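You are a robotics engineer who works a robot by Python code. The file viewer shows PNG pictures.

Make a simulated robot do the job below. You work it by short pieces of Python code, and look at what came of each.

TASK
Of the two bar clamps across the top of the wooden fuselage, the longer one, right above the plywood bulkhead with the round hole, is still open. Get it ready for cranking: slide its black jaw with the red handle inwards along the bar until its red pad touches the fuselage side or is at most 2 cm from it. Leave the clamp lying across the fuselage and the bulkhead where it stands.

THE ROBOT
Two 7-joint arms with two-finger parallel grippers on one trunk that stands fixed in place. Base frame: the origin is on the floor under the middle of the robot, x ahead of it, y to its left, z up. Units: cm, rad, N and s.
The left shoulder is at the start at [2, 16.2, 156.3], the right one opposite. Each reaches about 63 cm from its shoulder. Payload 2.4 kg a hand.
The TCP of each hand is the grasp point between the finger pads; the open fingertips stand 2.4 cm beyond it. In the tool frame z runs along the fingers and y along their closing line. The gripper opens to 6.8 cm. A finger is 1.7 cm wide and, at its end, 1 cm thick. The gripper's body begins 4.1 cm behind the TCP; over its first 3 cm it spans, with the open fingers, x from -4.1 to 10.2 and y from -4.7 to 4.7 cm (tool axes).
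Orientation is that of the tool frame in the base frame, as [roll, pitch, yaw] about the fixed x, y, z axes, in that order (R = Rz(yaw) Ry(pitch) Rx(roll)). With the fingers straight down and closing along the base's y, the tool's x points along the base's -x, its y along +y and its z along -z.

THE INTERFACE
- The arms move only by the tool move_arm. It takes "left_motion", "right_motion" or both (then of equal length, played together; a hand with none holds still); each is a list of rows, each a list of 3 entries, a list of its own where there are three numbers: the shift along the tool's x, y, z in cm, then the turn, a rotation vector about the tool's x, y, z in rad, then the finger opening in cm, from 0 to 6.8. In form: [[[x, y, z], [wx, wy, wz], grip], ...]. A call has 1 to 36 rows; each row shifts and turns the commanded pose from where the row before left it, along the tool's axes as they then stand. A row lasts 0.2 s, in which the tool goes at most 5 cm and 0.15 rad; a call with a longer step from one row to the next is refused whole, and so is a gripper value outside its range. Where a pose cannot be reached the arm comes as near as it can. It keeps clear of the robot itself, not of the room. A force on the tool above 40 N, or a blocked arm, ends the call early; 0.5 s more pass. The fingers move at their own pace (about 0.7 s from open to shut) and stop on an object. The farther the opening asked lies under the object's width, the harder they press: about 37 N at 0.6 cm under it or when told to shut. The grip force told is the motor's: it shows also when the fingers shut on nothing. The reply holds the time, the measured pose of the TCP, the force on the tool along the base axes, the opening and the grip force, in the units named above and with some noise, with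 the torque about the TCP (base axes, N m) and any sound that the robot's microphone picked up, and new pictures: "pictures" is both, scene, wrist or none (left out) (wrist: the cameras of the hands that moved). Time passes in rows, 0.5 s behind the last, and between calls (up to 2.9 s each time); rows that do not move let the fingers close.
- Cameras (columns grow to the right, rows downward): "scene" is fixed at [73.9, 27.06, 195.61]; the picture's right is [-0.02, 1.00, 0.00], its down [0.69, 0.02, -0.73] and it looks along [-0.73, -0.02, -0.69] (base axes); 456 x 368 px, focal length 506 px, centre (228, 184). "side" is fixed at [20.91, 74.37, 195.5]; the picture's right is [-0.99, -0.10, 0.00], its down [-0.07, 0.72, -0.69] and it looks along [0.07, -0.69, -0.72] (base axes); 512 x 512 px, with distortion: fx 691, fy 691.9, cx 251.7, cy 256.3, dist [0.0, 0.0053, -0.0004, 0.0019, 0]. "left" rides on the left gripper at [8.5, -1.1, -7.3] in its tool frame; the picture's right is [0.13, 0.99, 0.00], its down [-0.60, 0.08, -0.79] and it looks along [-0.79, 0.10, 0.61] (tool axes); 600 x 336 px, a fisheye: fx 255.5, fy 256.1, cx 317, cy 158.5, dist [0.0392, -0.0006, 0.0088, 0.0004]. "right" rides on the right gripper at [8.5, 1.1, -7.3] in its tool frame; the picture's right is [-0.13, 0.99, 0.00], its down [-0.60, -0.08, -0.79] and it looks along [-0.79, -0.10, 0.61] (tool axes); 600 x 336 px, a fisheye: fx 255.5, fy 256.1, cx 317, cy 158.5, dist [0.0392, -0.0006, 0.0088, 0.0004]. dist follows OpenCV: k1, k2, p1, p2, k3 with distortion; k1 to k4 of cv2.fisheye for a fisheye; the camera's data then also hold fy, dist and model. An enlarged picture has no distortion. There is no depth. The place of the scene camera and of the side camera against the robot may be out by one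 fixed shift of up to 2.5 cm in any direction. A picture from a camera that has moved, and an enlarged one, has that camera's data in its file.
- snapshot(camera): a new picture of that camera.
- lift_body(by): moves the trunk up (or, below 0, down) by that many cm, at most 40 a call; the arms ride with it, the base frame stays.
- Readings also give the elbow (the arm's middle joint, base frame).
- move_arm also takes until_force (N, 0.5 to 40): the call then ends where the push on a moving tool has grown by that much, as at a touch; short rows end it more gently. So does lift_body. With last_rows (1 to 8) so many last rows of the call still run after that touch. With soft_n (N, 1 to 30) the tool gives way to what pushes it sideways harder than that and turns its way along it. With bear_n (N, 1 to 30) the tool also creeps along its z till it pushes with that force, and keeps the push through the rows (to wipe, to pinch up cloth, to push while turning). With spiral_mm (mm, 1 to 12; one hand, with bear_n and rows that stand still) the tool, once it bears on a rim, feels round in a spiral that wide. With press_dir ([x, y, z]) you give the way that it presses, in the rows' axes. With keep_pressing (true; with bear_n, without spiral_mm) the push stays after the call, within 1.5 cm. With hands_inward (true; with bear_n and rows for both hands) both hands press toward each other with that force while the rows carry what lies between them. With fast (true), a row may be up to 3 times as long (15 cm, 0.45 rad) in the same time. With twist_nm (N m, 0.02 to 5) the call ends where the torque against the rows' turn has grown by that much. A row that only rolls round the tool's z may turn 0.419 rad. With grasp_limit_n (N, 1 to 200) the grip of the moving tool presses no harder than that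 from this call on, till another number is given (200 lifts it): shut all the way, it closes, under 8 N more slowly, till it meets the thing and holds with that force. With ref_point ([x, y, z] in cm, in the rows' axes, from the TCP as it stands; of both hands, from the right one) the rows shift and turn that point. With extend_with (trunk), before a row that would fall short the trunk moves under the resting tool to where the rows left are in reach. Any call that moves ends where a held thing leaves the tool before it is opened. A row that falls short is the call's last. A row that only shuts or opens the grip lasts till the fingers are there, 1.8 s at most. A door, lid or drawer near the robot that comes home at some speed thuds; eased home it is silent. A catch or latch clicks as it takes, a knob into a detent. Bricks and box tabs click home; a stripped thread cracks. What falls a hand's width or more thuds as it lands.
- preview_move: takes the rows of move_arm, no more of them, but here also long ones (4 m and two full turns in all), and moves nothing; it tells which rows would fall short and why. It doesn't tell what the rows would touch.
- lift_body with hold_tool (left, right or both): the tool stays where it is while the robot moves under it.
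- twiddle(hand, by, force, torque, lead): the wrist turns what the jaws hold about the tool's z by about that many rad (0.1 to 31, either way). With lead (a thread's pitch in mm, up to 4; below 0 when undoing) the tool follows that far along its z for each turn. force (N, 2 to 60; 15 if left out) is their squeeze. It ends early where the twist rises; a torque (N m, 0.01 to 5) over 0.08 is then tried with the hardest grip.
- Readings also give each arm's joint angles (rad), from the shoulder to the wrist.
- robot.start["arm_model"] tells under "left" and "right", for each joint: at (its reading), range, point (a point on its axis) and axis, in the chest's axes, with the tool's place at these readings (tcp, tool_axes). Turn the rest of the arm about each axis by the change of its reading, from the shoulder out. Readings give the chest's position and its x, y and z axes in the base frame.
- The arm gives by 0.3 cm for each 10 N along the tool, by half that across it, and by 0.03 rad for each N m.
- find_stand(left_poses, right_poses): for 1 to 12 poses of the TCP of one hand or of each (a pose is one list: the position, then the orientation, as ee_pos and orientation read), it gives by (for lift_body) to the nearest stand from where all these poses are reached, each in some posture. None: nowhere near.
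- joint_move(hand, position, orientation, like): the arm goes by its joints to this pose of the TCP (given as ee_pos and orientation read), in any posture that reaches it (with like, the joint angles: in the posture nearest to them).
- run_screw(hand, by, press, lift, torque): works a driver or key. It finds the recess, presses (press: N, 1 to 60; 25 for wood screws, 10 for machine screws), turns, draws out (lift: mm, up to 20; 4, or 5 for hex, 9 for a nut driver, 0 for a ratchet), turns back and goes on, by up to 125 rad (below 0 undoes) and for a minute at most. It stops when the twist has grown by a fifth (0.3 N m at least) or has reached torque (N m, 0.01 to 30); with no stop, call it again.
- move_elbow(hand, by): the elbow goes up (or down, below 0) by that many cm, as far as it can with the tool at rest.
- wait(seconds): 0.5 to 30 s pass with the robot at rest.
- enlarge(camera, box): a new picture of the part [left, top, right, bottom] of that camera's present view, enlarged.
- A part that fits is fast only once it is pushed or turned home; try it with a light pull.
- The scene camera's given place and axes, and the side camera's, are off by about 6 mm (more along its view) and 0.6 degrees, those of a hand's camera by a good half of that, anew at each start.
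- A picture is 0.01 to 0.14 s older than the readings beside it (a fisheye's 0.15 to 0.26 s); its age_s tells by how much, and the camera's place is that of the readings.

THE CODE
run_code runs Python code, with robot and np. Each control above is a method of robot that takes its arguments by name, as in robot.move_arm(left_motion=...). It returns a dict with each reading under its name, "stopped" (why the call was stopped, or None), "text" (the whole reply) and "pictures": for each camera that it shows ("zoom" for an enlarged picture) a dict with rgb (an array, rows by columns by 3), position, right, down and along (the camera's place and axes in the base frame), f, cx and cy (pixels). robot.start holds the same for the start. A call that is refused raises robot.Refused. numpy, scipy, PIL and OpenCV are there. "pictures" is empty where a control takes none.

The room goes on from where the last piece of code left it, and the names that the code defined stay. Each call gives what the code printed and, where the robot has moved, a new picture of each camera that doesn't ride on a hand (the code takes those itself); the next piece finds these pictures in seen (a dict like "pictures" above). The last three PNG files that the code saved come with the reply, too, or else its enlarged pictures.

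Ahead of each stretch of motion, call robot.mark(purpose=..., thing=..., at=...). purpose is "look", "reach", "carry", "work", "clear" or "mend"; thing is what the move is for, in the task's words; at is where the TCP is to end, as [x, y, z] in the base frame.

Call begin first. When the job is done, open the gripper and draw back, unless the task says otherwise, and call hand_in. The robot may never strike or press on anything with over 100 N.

Request:
begin()

```text
The code runs in /workdir/runs/start0.
time: 0.0
left_ee_pos: [22.04, 24.52, 157.48]
left_orientation: [-3.138, 0.001, -3.141]
left_ft_force: [0.0, -0.3, -0.2]
left_wrist_torque: [0.0, 0.04, 0.0]
left_grip_width: 6.79
left_gripper_force: 0.1
left_joint angles: [0.138, 2.176, 0.353, 2.093, -0.805, 1.642, -2.519]
left_elbow: [2.56, 35.65, 170.63]
right_ee_pos: [27.46, 4.35, 153.53]
right_orientation: [-3.141, -0.001, -3.141]
right_ft_force: [-0.1, -1.2, 0.6]
right_wrist_torque: [-0.01, -0.01, -0.02]
right_grip_width: 6.8
right_gripper_force: 0.1
right_joint angles: [1.881, 0.152, -1.339, 1.66, -1.234, 1.806, -1.557]
right_elbow: [24.61, -17.54, 164.26]
trunk travel left (down, up): [-77.5, 7.4]
chest position: [0.43, 0.27, 156.27]
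chest axes: [[1.0, -0.0002, -0.0039], [0.0002, 1.0, -0.0019], [0.0039, 0.0019, 1.0]]
at 0 s; pictures: scene, side
```

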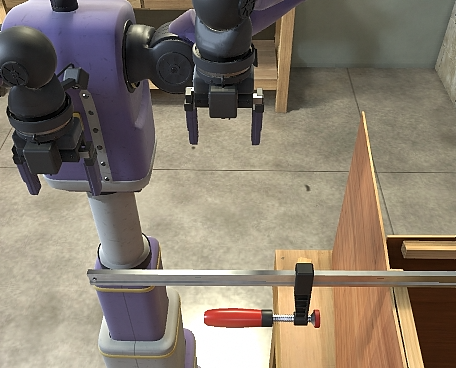

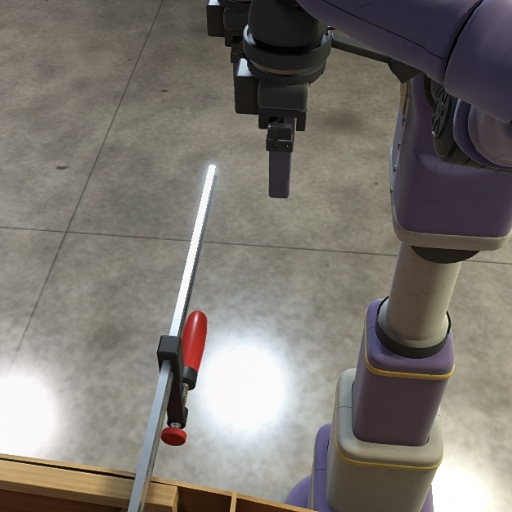

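```python
from PIL import Image
import json
print(robot.start.keys())
for k,v in robot.start['pictures'].items():
    print(k,{a:(b if a!='rgb' else b.shape) for a,b in v.items()})
print(robot.start['arm_model'])
L=robot.snapshot(camera='left'); R=robot.snapshot(camera='right')
print(L['text'])
for n,r in (('left',L),('right',R)):
    for k,v in r['pictures'].items():
        print(k,{a:(b if a!='rgb' else b.shape) for a,b in v.items()})
        Image.fromarray(v['rgb']).resize((1200,672),Image.LANCZOS).save(f'{n}.png')
```

```text
dict_keys(['stopped', 'text', 'time', 'left_ee_pos', 'left_orientation', 'left_ft_force', 'left_wrist_torque', 'left_grip_width', 'left_gripper_force', 'left_joint angles', 'left_elbow', 'right_ee_pos', 'right_orientation', 'right_ft_force', 'right_wrist_torque', 'right_grip_width', 'right_gripper_force', 'right_joint angles', 'right_elbow', 'trunk travel left (down, up)', 'chest position', 'chest axes', 'pictures', 'arm_model'])
scene {'position': array([ 73.9 ,  27.06, 195.61]), 'right': array([-0.0245,  0.9997,  0.    ]), 'down': array([ 0.686 ,  0.0168, -0.7274]), 'along': array([-0.7271, -0.0178, -0.6862]), 'f': 505.5, 'cx': 228.0, 'cy': 184.0, 'age_s': 0.104, 'rgb': (368, 456, 3)}
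right {'position': array([ 18.85,   5.42, 160.88]), 'right': array([0.1324, 0.9912, 0.001 ]), 'down': array([ 0.6042, -0.0815,  0.7926]), 'along': array([ 0.7858, -0.1043, -0.6096]), 'f': 255.5, 'cx': 317.0, 'cy': 158.5, 'fy': 256.1, 'dist': array([ 0.0392, -0.0006,  0.0088,  0.0004]), 'model': 'fisheye', 'age_s': 0.189, 'rgb': (336, 600, 3)}
left {'position': array([ 13.48,  23.33, 164.8 ]), 'right': array([-0.1302,  0.9915, -0.0017]), 'down': array([0.6045, 0.0808, 0.7925]), 'along': array([ 0.7859,  0.1021, -0.6098]), 'f': 255.5, 'cx': 317.0, 'cy': 158.5, 'fy': 256.1, 'dist': array([ 0.0392, -0.0006,  0.0088,  0.0004]), 'model': 'fisheye', 'age_s': 0.182, 'rgb': (336, 600, 3)}
side {'position': array([ 20.91,  74.37, 195.5 ]), 'right': array([-0.9948, -0.1017,  0.    ]), 'down': array([-0.0732,  0.7161, -0.6941]), 'along': array([ 0.0706, -0.6905, -0.7199]), 'f': 691.0, 'cx': 251.7, 'cy': 256.3, 'fy': 691.9, 'dist': array([ 0.    ,  0.0053, -0.0004,  0.0019,  0.    ]), 'model': 'radial', 'age_s': 0.133, 'rgb': (512, 512, 3)}
{'left': {'at': [0.13753, 2.17677, 0.35325, 2.093, -0.80442, 1.64201, -2.51921], 'range': [[-1.15192, 2.96706], [-0.40143, 2.56563], [-2.56563, 2.56563], [0.03491, 2.51327], [-2.86234, 2.86234], [-2.00713, 2.00713], [-3.00197, 3.00197]], 'point': [[1.49, 9.81, 0.05], [1.49, 15.93, 0.06], [0.92, 21.82, 4.12], [1.91, 35.05, 14.67], [8.61, 32.55, 17.03], [20.78, 23.83, 18.16], [20.82, 23.84, 12.67]], 'axis': [[0.0, -1.0, -0.0019], [0.9901, -0.0003, 0.1403], [0.0799, -0.8209, -0.5655], [0.4507, 0.5357, -0.714], [-0.8105, 0.5809, -0.0757], [0.5822, 0.813, 0.0061], [-0.0072, -0.0024, 1.0]], 'slides': [False, False, False, False, False, False, False], 'tcp': [20.9, 23.86, 1.57], 'tool_axes': [[-1.0, -0.001, -0.0072], [-0.001, 1.0, 0.0024], [0.0072, 0.0024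, -1.0]]}, 'right': {'at': [1.88181, 0.15149, -1.33902, 1.65911, -1.23395, 1.80624, -1.55701], 'range': [[-1.15192, 2.96706], [-0.40143, 2.56563], [-2.56563, 2.56563], [0.03491, 2.51327], [-2.86234, 2.86234], [-2.00713, 2.00713], [-3.00197, 3.00197]], 'point': [[1.49, -10.41, 0.01], [1.49, -16.52, 0.0], [8.24, -17.61, 2.19], [24.16, -17.62, 8.0], [26.52, -10.93, 10.54], [26.31, 3.65, 14.11], [26.34, 3.67, 8.61]], 'axis': [[0.0, -1.0, -0.0019], [0.3092, 0.0018, -0.951], [0.9401, -0.1515, 0.3053], [-0.3339, -0.2288, 0.9144], [-0.0146, 0.9712, 0.2377], [-0.9999, -0.0133, -0.0069], [0.0068, 0.0046, -1.0]], 'slides': [False, False, False, False, False, False, False], 'tcp': [26.42, 3.72, -2.49], 'tool_axes': [[-1.0, 0.0005, -0.0068], [0.0005, 1.0, 0.0046], [0.0068, 0.0046, -1.0]]}}
taken
left {'position': array([ 13.48,  23.33, 164.8 ]), 'right': array([-0.1302,  0.9915, -0.0017]), 'down': array([0.6045, 0.0808, 0.7925]), 'along': array([ 0.7859,  0.1021, -0.6098]), 'f': 255.5, 'cx': 317.0, 'cy': 158.5, 'fy': 256.1, 'dist': array([ 0.0392, -0.0006,  0.0088,  0.0004]), 'model': 'fisheye', 'age_s': 0.182, 'rgb': (336, 600, 3)}
right {'position': array([ 18.85,   5.42, 160.88]), 'right': array([0.1324, 0.9912, 0.001 ]), 'down': array([ 0.6042, -0.0815,  0.7926]), 'along': array([ 0.7858, -0.1043, -0.6096]), 'f': 255.5, 'cx': 317.0, 'cy': 158.5, 'fy': 256.1, 'dist': array([ 0.0392, -0.0006,  0.0088,  0.0004]), 'model': 'fisheye', 'age_s': 0.189, 'rgb': (336, 600, 3)}
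at 0 s; pictures: left.png, right.png
```

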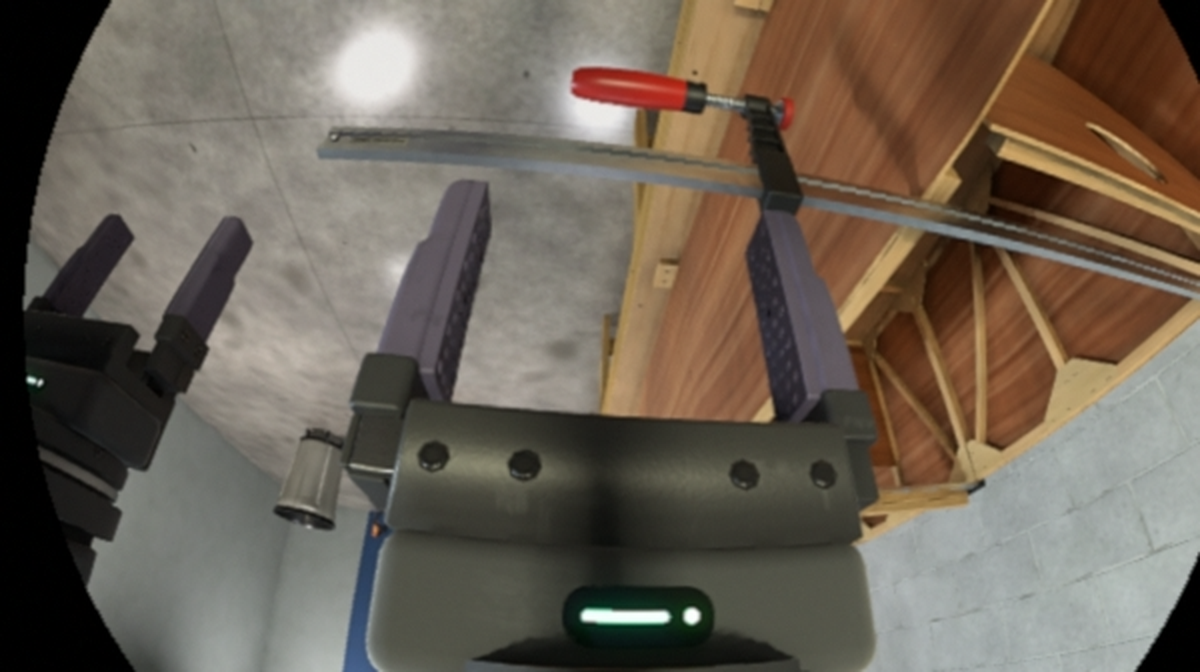

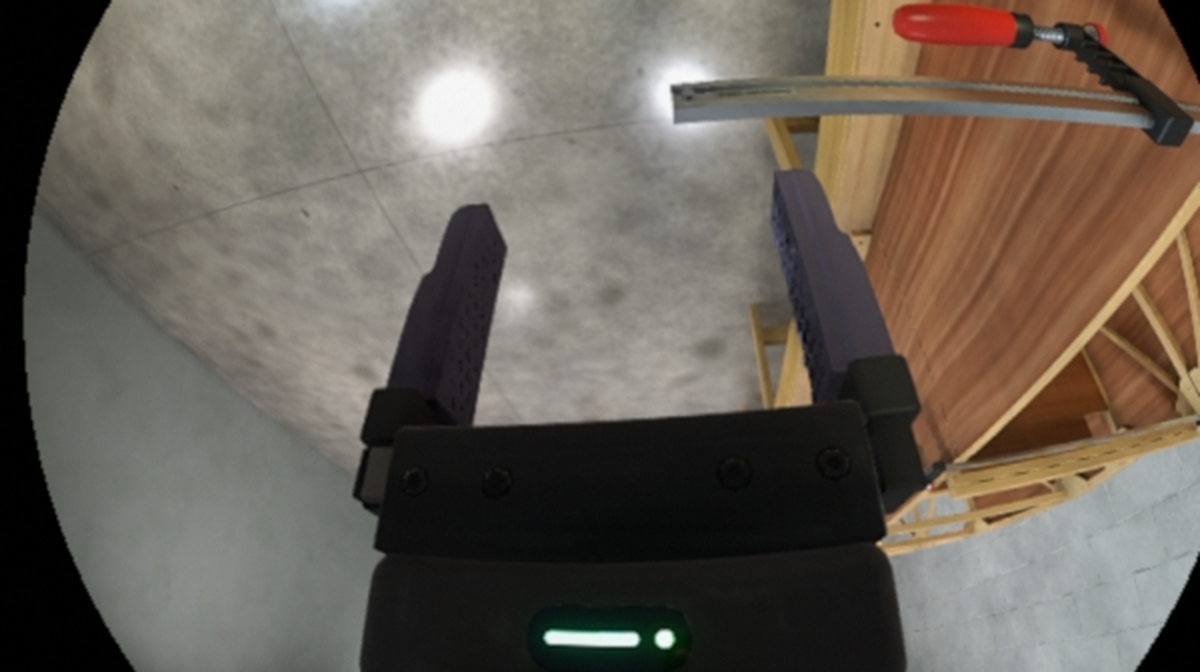

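```python
z1=robot.enlarge(camera='scene',box=[190,230,370,368])
z2=robot.enlarge(camera='side',box=[100,295,270,512])
z3=robot.enlarge(camera='scene',box=[300,190,456,368])
for z in (z1,z2,z3):
    for k,v in z['pictures'].items():
        print(k,{a:(b if a!='rgb' else b.shape) for a,b in v.items()})
```

```text
zoom {'position': array([ 73.9 ,  27.06, 195.61]), 'right': array([-0.0245,  0.9997,  0.    ]), 'down': array([ 0.686 ,  0.0168, -0.7274]), 'along': array([-0.7271, -0.0178, -0.6862]), 'f': 1280.7, 'cx': 96.3, 'cy': -98.1, 'age_s': 0.104, 'rgb': (368, 456, 3)}
zoom {'position': array([ 20.91,  74.37, 195.5 ]), 'right': array([-0.9948, -0.1017,  0.    ]), 'down': array([-0.0732,  0.7161, -0.6941]), 'along': array([ 0.0706, -0.6905, -0.7199]), 'f': 1630.2, 'cx': 413.7, 'cy': -91.3, 'age_s': 0.133, 'rgb': (512, 512, 3)}
zoom {'position': array([ 73.9 ,  27.06, 195.61]), 'right': array([-0.0245,  0.9997,  0.    ]), 'down': array([ 0.686 ,  0.0168, -0.7274]), 'along': array([-0.7271, -0.0178, -0.6862]), 'f': 1045.2, 'cx': -15.4, 'cy': -12.4, 'age_s': 0.104, 'rgb': (368, 456, 3)}
at 0 s; pictures: 004_zoom.png, 005_zoom.png, 006_zoom.png
```

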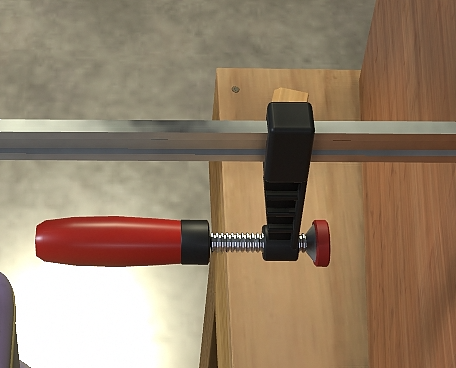

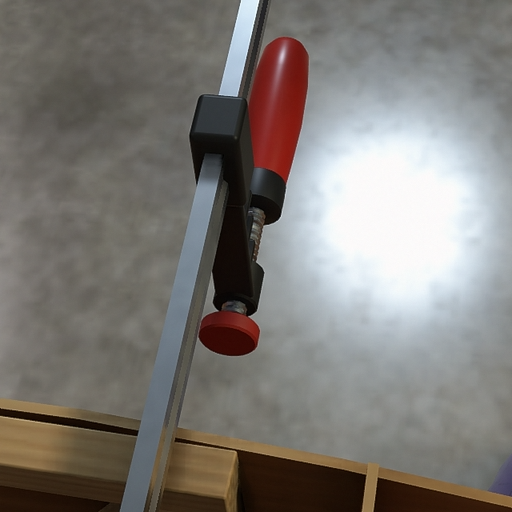

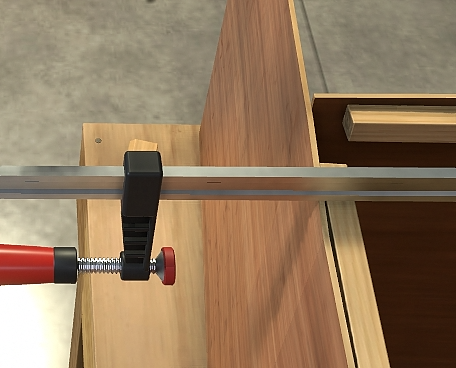

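```python
import cv2
def zoom(cam,box,name,scale=2):
    z=robot.enlarge(camera=cam,box=box)['pictures']['zoom']
    im=Image.fromarray(z['rgb']); im=im.resize((im.width*scale,im.height*scale),Image.LANCZOS); im.save(name)
    z=dict(z); z['f']*=scale; z['cx']=z['cx']*scale; z['cy']=z['cy']*scale; z['rgb']=np.array(im)
    if 'fy' in z: z['fy']*=scale
    return z
za=zoom('scene',[265,250,355,335],'za.png')
zb=zoom('side',[125,325,235,455],'zb.png')
zc=zoom('left',[330,20,450,125],'zc.png')
for z in (za,zb,zc): print({a:(b if a!='rgb' else b.shape) for a,b in z.items()})
```

```text
{'position': array([ 73.9 ,  27.06, 195.61]), 'right': array([-0.0245,  0.9997,  0.    ]), 'down': array([ 0.686 ,  0.0168, -0.7274]), 'along': array([-0.7271, -0.0178, -0.6862]), 'f': 4377.4, 'cx': -254.0, 'cy': -571.4, 'age_s': 0.104, 'rgb': (736, 912, 3)}
{'position': array([ 20.91,  74.37, 195.5 ]), 'right': array([-0.9948, -0.1017,  0.    ]), 'down': array([-0.0732,  0.7161, -0.6941]), 'along': array([ 0.0706, -0.6905, -0.7199]), 'f': 5444.4, 'cx': 1077.8, 'cy': -541.2, 'age_s': 0.133, 'rgb': (1024, 1024, 3)}
{'position': array([ 13.48,  23.33, 164.8 ]), 'right': array([-0.1302,  0.9915, -0.0017]), 'down': array([0.6045, 0.0808, 0.7925]), 'along': array([ 0.7859,  0.1021, -0.6098]), 'f': 2089.0, 'cx': -107.4, 'cy': 1416.2, 'age_s': 0.182, 'rgb': (1200, 1200, 3)}
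at 0 s; pictures: za.png, zb.png, zc.png
```

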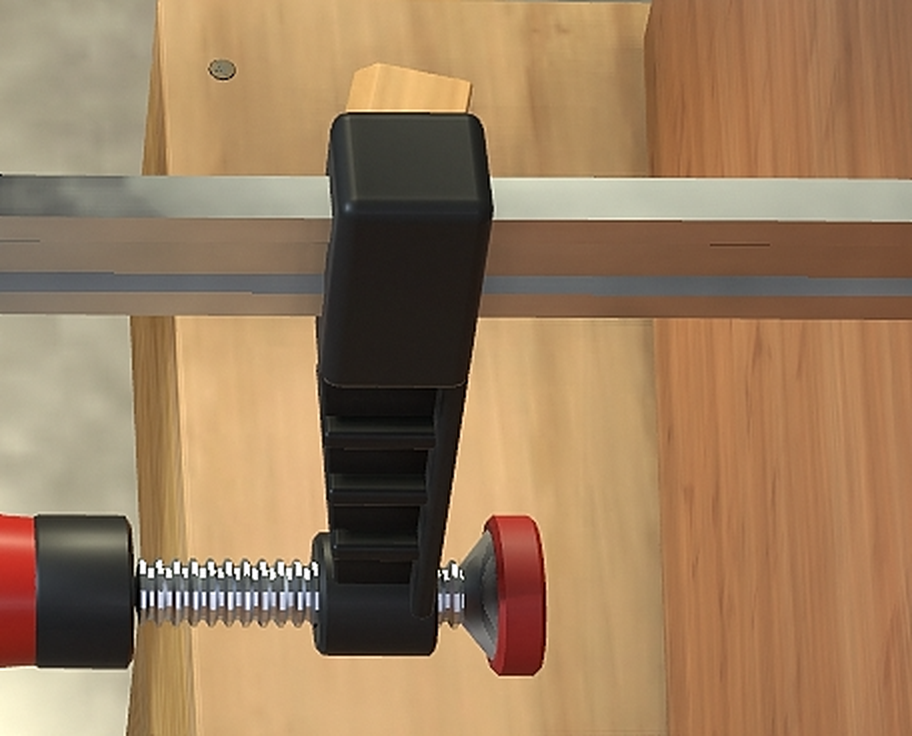

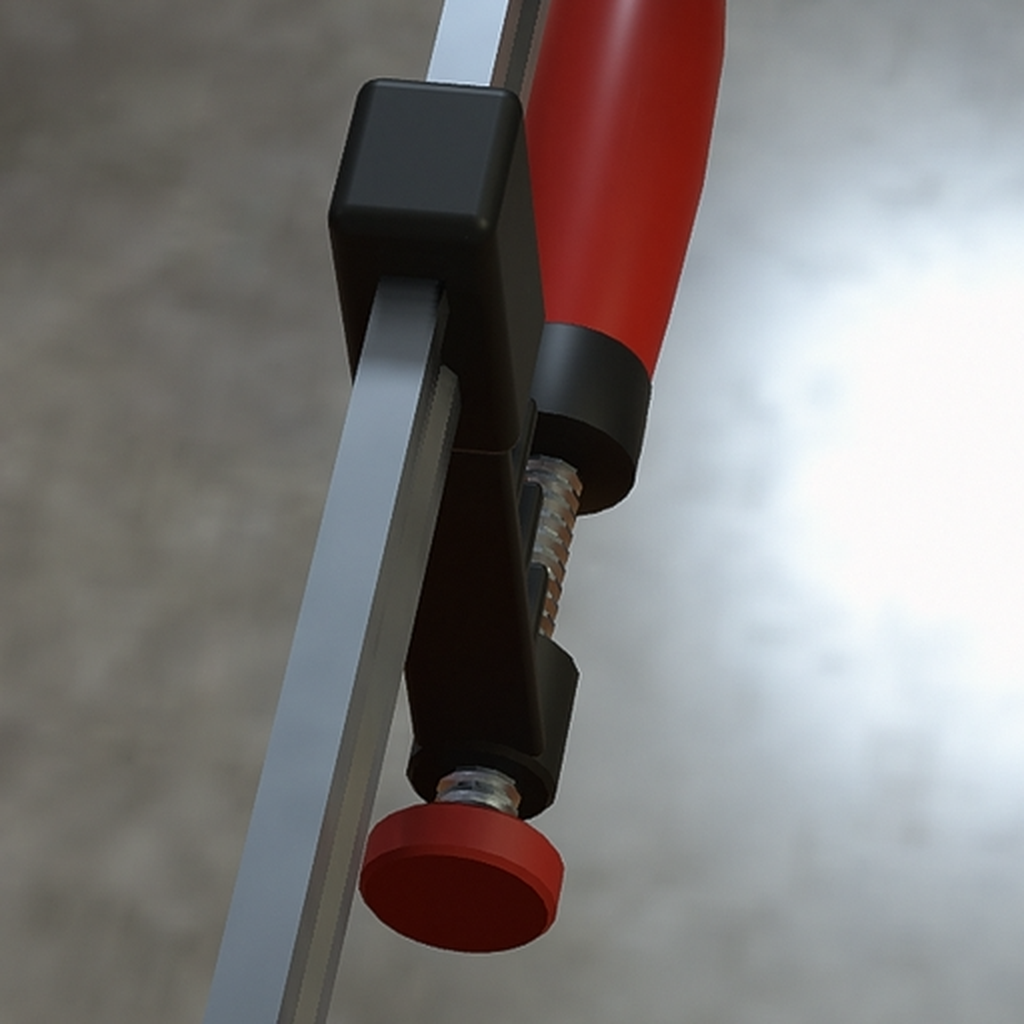

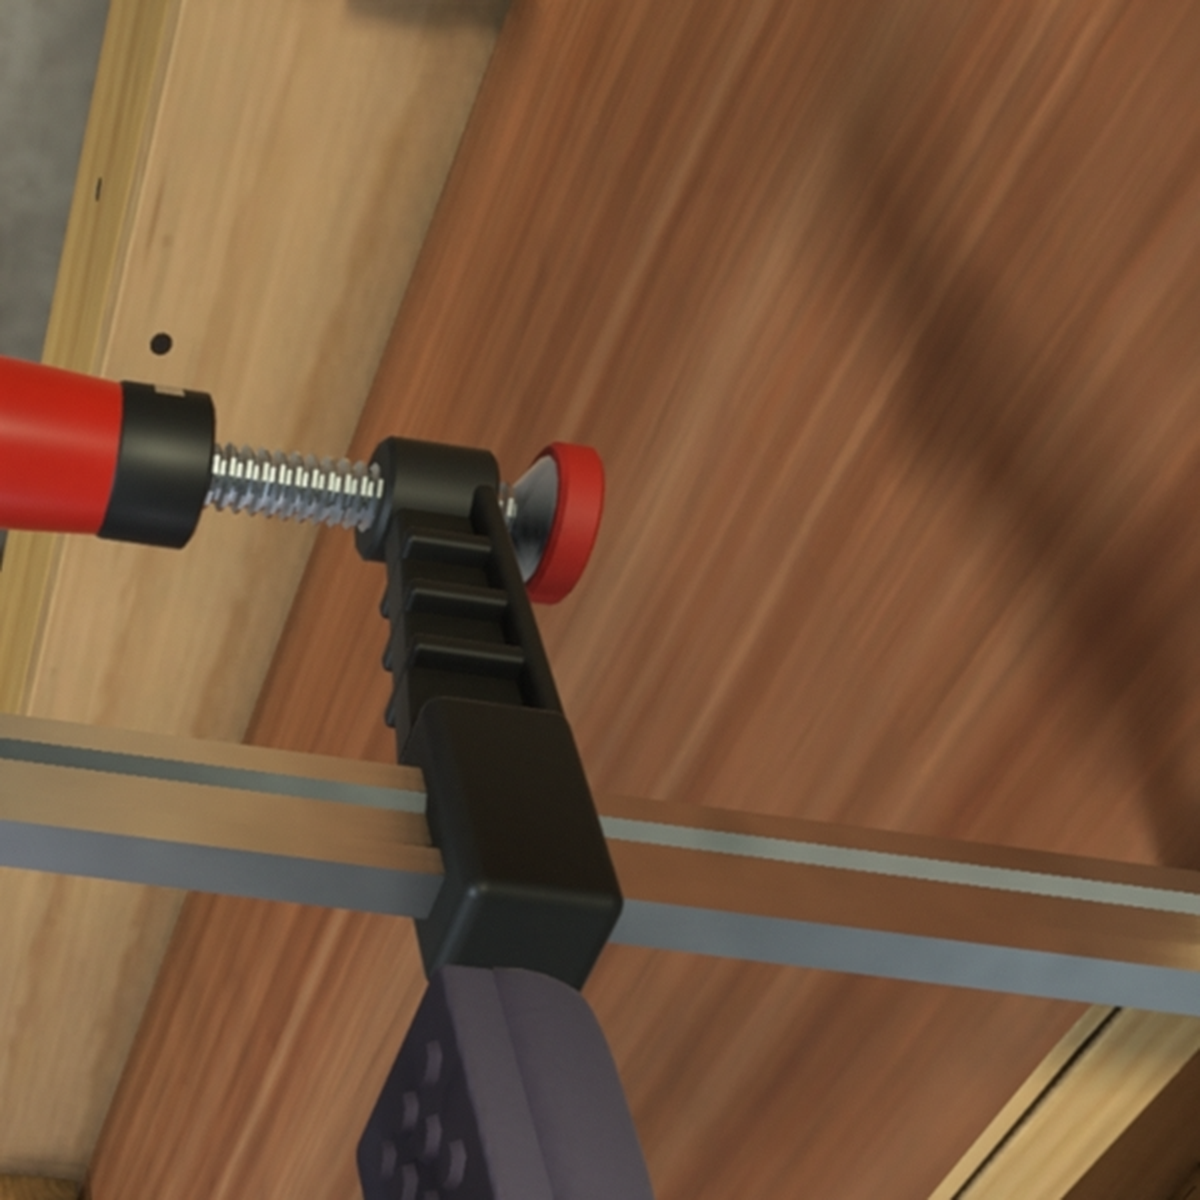

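```python
zd=zoom('right',[500,0,600,90],'zd.png')
ze=zoom('right',[310,10,400,90],'ze.png',1)
zf=zoom('left',[135,35,215,105],'zf.png',1)
for z in (zd,ze,zf): print({a:(b if a!='rgb' else b.shape) for a,b in z.items()})
```

```text
{'position': array([ 18.85,   5.42, 160.88]), 'right': array([0.1324, 0.9912, 0.001 ]), 'down': array([ 0.6042, -0.0815,  0.7926]), 'along': array([ 0.7858, -0.1043, -0.6096]), 'f': 659.2, 'cx': -214.0, 'cy': 1413.2, 'age_s': 0.189, 'rgb': (1200, 1200, 3)}
{'position': array([ 18.85,   5.42, 160.88]), 'right': array([0.1324, 0.9912, 0.001 ]), 'down': array([ 0.6042, -0.0815,  0.7926]), 'along': array([ 0.7858, -0.1043, -0.6096]), 'f': 1481.6, 'cx': 45.2, 'cy': 997.0, 'age_s': 0.189, 'rgb': (600, 600, 3)}
{'position': array([ 13.48,  23.33, 164.8 ]), 'right': array([-0.1302,  0.9915, -0.0017]), 'down': array([0.6045, 0.0808, 0.7925]), 'along': array([ 0.7859,  0.1021, -0.6098]), 'f': 1224.0, 'cx': 1119.5, 'cy': 814.9, 'age_s': 0.182, 'rgb': (600, 600, 3)}
at 0 s; pictures: zd.png, ze.png, zf.png
```

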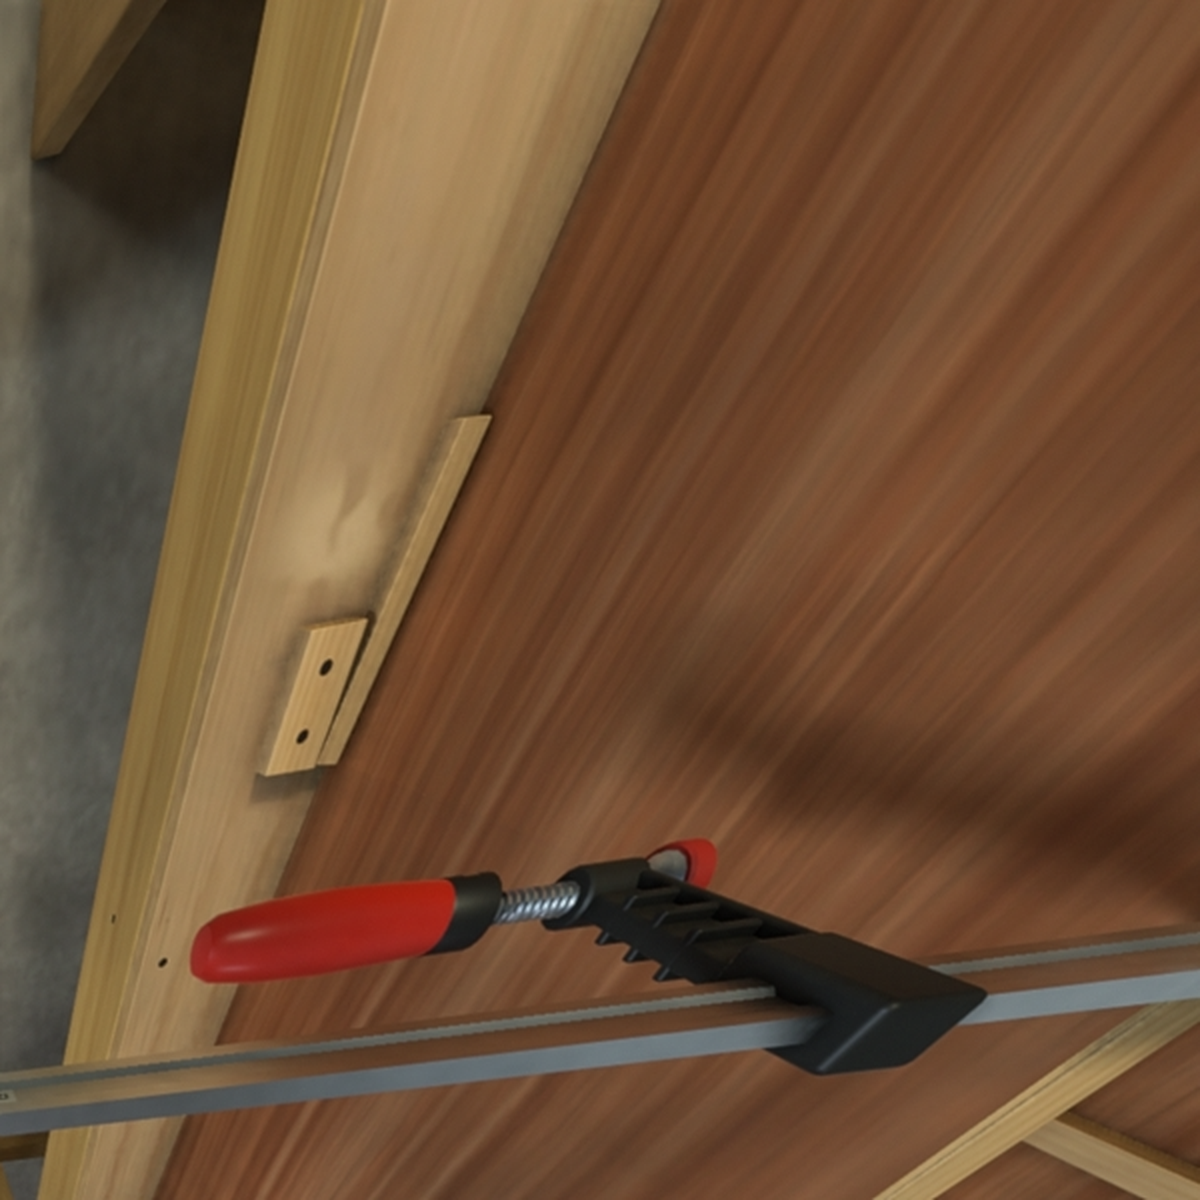

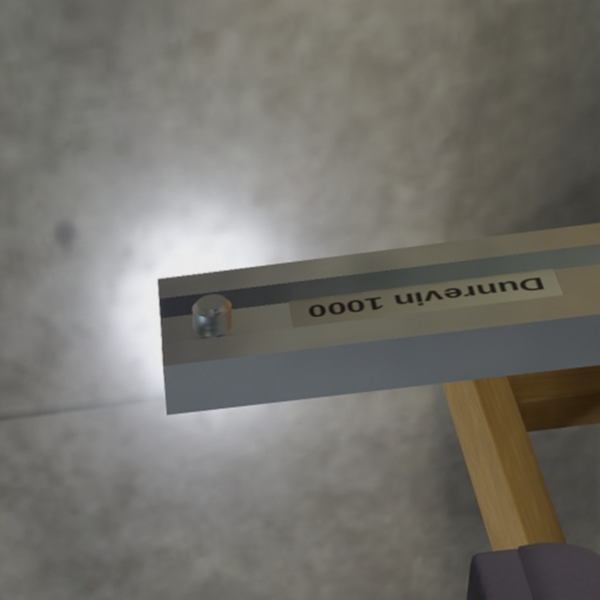

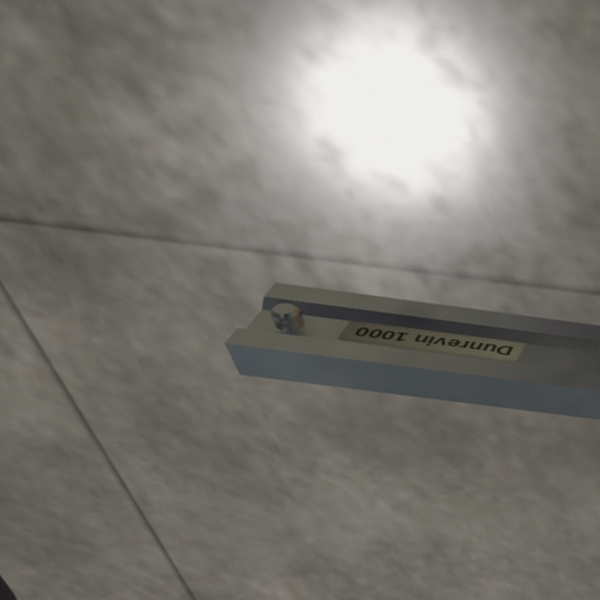

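```python
def ray(c,u,v):
    fx=c['f']; fy=c.get('fy',fx)
    if c.get('model')=='fisheye':
        K=np.array([[fx,0,c['cx']],[0,fy,c['cy']],[0,0,1]])
        xd=(u-c['cx'])/fx; yd=(v-c['cy'])/fy; td=np.hypot(xd,yd); k=c['dist']; t=td
        for i in range(30):
            t=t-(t*(1+k[0]*t**2+k[1]*t**4+k[2]*t**6+k[3]*t**8)-td)/(1+3*k[0]*t**2+5*k[1]*t**4+7*k[2]*t**6+9*k[3]*t**8)
        d=np.sin(t)*(xd/td*c['right']+yd/td*c['down'])+np.cos(t)*c['along']
    else:
        if c.get('model')=='radial':
            K=np.array([[fx,0,c['cx']],[0,fy,c['cy']],[0,0,1]])
            x,y=cv2.undistortPoints(np.array([[[u,v]]],float),K,np.array(c['dist']))[0,0]
        else:
            x=(u-c['cx'])/fx; y=(v-c['cy'])/fy
        d=x*c['right']+y*c['down']+c['along']
    return np.array(c['position'],float), d/np.linalg.norm(d)
def tri(*obs):
    A=np.zeros((3,3)); b=np.zeros(3); rs=[ray(*o) for o in obs]
    for p,d in rs:
        M=np.eye(3)-np.outer(d,d); A+=M; b+=M@p
    X=np.linalg.solve(A,b)
    return X.round(2),[round(float(np.linalg.norm(np.cross(X-p,d))),2) for p,d in rs]
def onplane(c,u,v,ax,val):
    p,d=ray(c,u,v); return (p+d*(val-p[ax])/d[ax]).round(2)
def proj(c,X):
    d=np.array(X,float)-c['position']; x,y,z=d@c['right'],d@c['down'],d@c['along']
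    fx=c['f']; fy=c.get('fy',fx)
    if c.get('model')=='fisheye':
        r=np.hypot(x,y); t=np.arctan2(r,z); k=c['dist']; td=t*(1+k[0]*t**2+k[1]*t**4+k[2]*t**6+k[3]*t**8)
        return np.array([c['cx']+fx*td*x/r,c['cy']+fy*td*y/r])
    return np.array([c['cx']+fx*x/z,c['cy']+fy*y/z])
P=robot.start['pictures']
print('bar end top near',tri((ze,163.5,366),(zf,225,343)))
print('bar end top far',tri((ze,167,414),(zf,240,375)))
print('bar end bottom near',tri((ze,158,279),(zf,277,283)))
print('jaw top near(-x) -y',tri((zc,477,889),(zd,893,1005)))
print('jaw top near(-x) +y',tri((zc,620,903),(zd,985,992)))
print('jaw top far -y',tri((zc,430,985),(zd,815,1074)))
print('jaw head bottom near -y',tri((zc,425,700),(zd,750,945)))
print('fixed: jaw top -x -y',tri((za,336,116),(zb,518,93)))
print('fixed: jaw top -x +y',tri((za,482,116),(zb,490,228)))
print('fixed: jaw top +x +y',tri((za,488,208),(zb,332,215)))
print('fixed: jaw top +x -y',tri((za,338,206),(zb,366,83)))
print('fixed: pad face centre',tri((za,545,596),(zb,458,900)))
print('fixed bar end',tri((P['scene'],88,272),(P['side'],213,166)))
print('handle end',tri((P['left'],286,41),(zd,203,953)))
```

```text
bar end top near (array([ 30.86,   5.65, 140.04]), [0.14, 0.14])
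bar end top far (array([ 31.65,   5.65, 140.06]), [0.14, 0.14])
bar end bottom near (array([ 30.87,   5.7 , 137.48]), [0.15, 0.15])
jaw top near(-x) -y (array([ 30.01,  33.35, 141.99]), [0.23, 0.23])
jaw top near(-x) +y (array([ 29.96,  35.33, 142.  ]), [0.23, 0.23])
jaw top far -y (array([ 31.79,  33.32, 141.93]), [0.19, 0.19])
jaw head bottom near -y (array([ 29.94,  33.27, 137.78]), [0.22, 0.22])
fixed: jaw top -x -y (array([ 32.02,  34.87, 142.12]), [0.29, 0.29])
fixed: jaw top -x +y (array([ 32.02,  37.04, 142.25]), [0.35, 0.35])
fixed: jaw top +x +y (array([ 33.87,  37.  , 142.31]), [0.26, 0.26])
fixed: jaw top +x -y (array([ 33.84,  34.84, 142.15]), [0.18, 0.18])
fixed: pad face centre (array([ 32.96,  39.38, 130.37]), [0.33, 0.33])
fixed bar end (array([ 32.91,   7.04, 140.65]), [0.37, 0.37])
handle end (array([ 30.99,  20.97, 129.83]), [0.17, 0.17])
at 0 s; pictures: none, as the robot has not moved
```

```python
zg=zoom('scene',[360,225,456,320],'zg.png')
zh=zoom('side',[90,430,250,512],'zh.png')
zi=zoom('left',[420,20,600,200],'zi.png')
```

```text
at 0 s; pictures: zg.png, zh.png, zi.png
```

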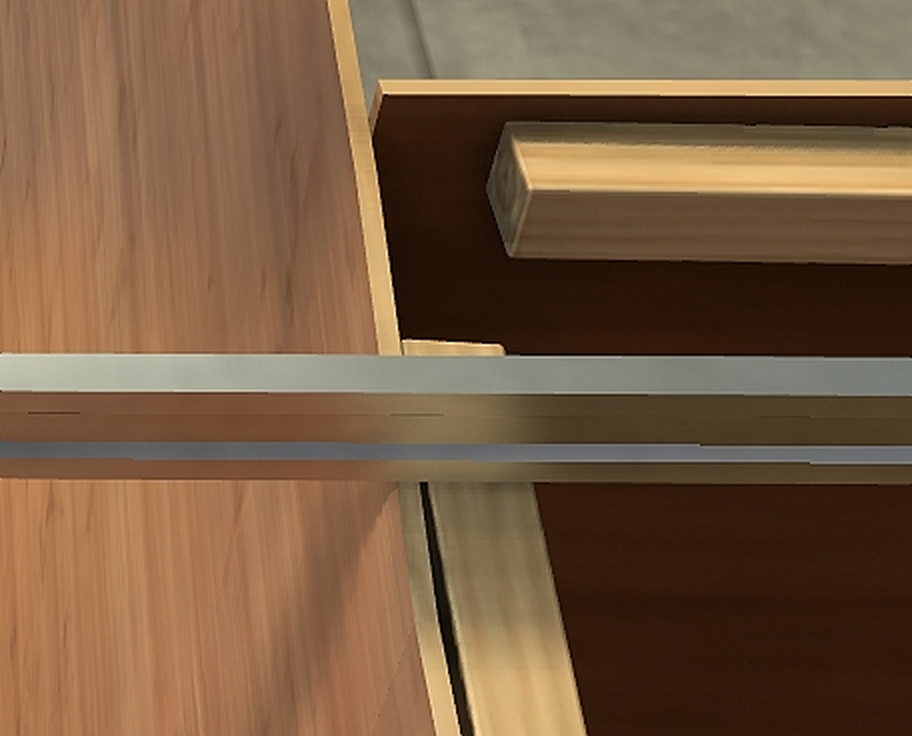

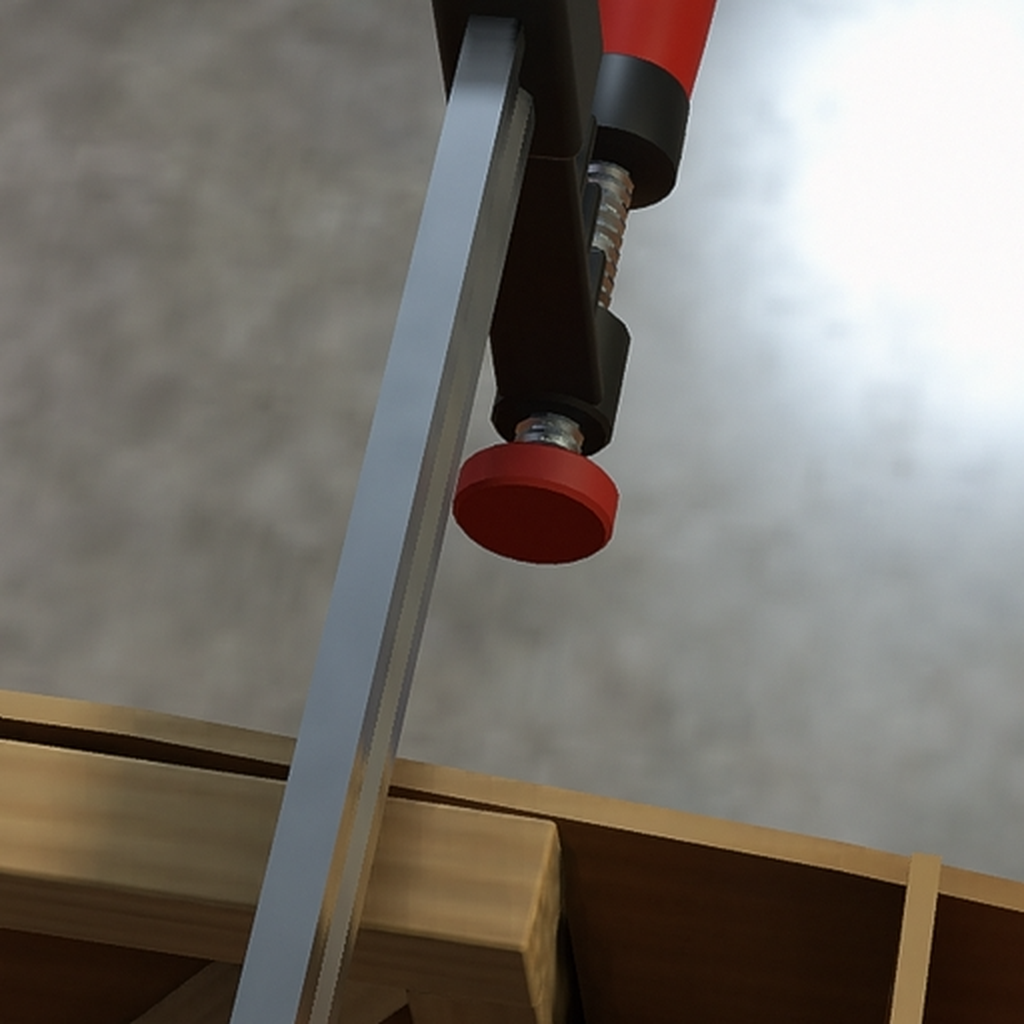

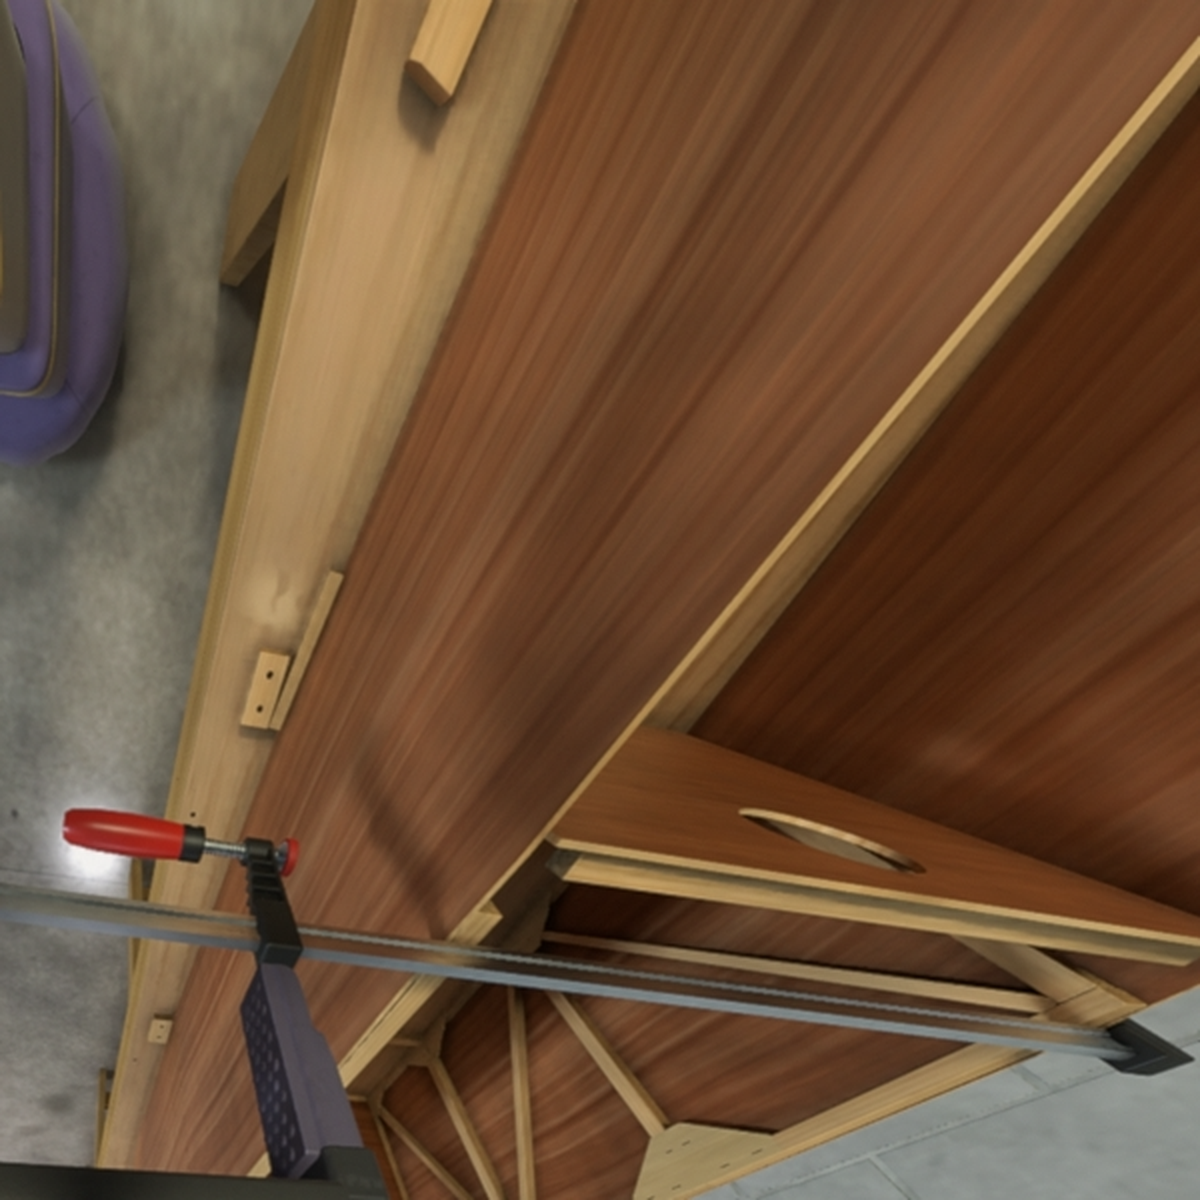

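```python
off=np.array([2.05,1.6,0.2])
def T(*o):
    X,e=tri(*o); return (X-off).round(2),e
print('longeron end inner top',T((zg,502,346),(zh,527,948)))
print('longeron end outer top',T((zg,403,340),(zh,555,822)))
print('bulkhead top corner -x',T((zg,380,80),(zh,941,856)))
print('bulkhead top corner +x',T((zg,383,95),(zh,912,853)))
print('wedge',tri((zi,343,575),(zd,491,416)),tri((zi,279,730),(zd,335,765)))
for z in (138,138.5,139):
    print(z,'side outer edge at bar: scene',onplane(zg,400,484,2,z+off[2])-off,'side',onplane(zh,397,757,2,z+off[2])-off,onplane(zh,297,737,2,z+off[2])-off,'left',onplane(zi,447,938,2,z),onplane(zc,1033,1006,2,z))
print('bar top edges at jaw (left cam)',onplane(zc,0,820,0,30.5),onplane(zc,620,900,0,30.45),onplane(zc,1200,967,0,30.25))
print('bar bottom edges (left cam)',onplane(zc,0,715,0,30.5),onplane(zc,600,793,0,30.45),onplane(zc,1200,870,0,30.25))
print('bar top in side cam',[onplane(zb,u,v,2,141.0+.2)-off for u,v in ((378,280),(441,283),(208,1022),(277,1022))])
print('fixed jaw',onplane(zi,1193,1057,0,29),onplane(zi,1152,1062,0,29))
print(robot.find_stand(left_poses=[[30.9,34.3,141,np.pi,0,-np.pi/2],[30.7,46,141,np.pi,0,-np.pi/2],[30.7,46,150,np.pi,0,-np.pi/2]],right_poses=[[31.2,9,140.3,np.pi,0,-np.pi/2]]))
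```

```text
longeron end inner top (array([ 28.27,  48.5 , 138.72]), [0.25, 0.25])
longeron end outer top (array([ 28.2 ,  46.75, 138.75]), [0.25, 0.25])
bulkhead top corner -x (array([ 22.92,  47.19, 139.77]), [0.27, 0.27])
bulkhead top corner +x (array([ 23.29,  47.17, 139.77]), [0.26, 0.26])
wedge (array([19.76, 46.25, 92.78]), [0.43, 0.43]) (array([33.97, 44.77, 92.99]), [0.36, 0.36])
138 side outer edge at bar: scene [ 30.98  46.48 138.  ] side [ 30.51  45.48 138.  ] [ 31.94  45.33 138.  ] left [ 31.16  46.58 138.  ] [ 34.33  45.27 138.  ]
138.5 side outer edge at bar: scene [ 31.33  46.3  138.5 ] side [ 30.4   45.72 138.5 ] [ 31.83  45.57 138.5 ] left [ 30.83  46.15 138.5 ] [ 33.94  44.87 138.5 ]
139 side outer edge at bar: scene [ 31.69  46.12 139.  ] side [ 30.3   45.96 139.  ] [ 31.71  45.81 139.  ] left [ 30.5   45.71 139.  ] [ 33.55  44.46 139.  ]
bar top edges at jaw (left cam) [ 30.5   26.98 141.34] [ 30.45  35.6  141.66] [ 30.25  43.92 141.99]
bar bottom edges (left cam) [ 30.5   27.05 138.93] [ 30.45  35.84 139.21] [ 30.25  44.86 139.69]
bar top in side cam [array([ 31.2 ,  35.27, 141.  ]), array([ 30.44,  35.24, 141.  ]), array([ 31.18,  45.09, 141.  ]), array([ 30.43,  45.01, 141.  ])]
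fixed jaw [ 29.    93.19 144.75] [ 29.    88.43 145.65]
{'stopped': None, 'text': 'by: 0.0', 'by': 0.0, 'pictures': {}}
at 0 s; pictures: scene, side
```

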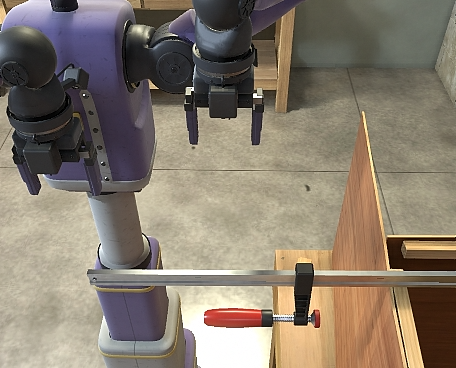

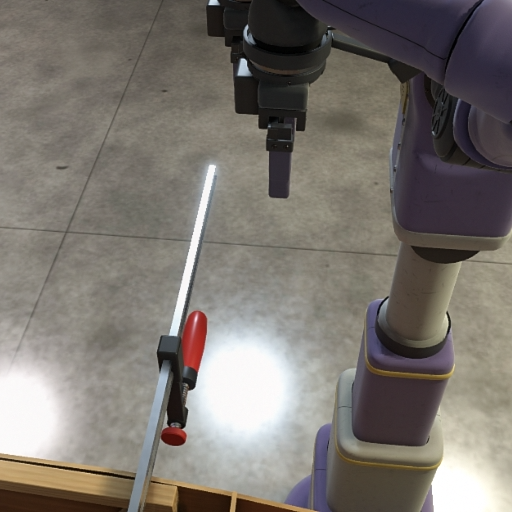

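```python
zj=zoom('scene',[70,245,146,306],'zj.png')
zk=zoom('side',[165,150,251,236],'zk.png')
```

```text
at 0 s; pictures: zj.png, zk.png
```

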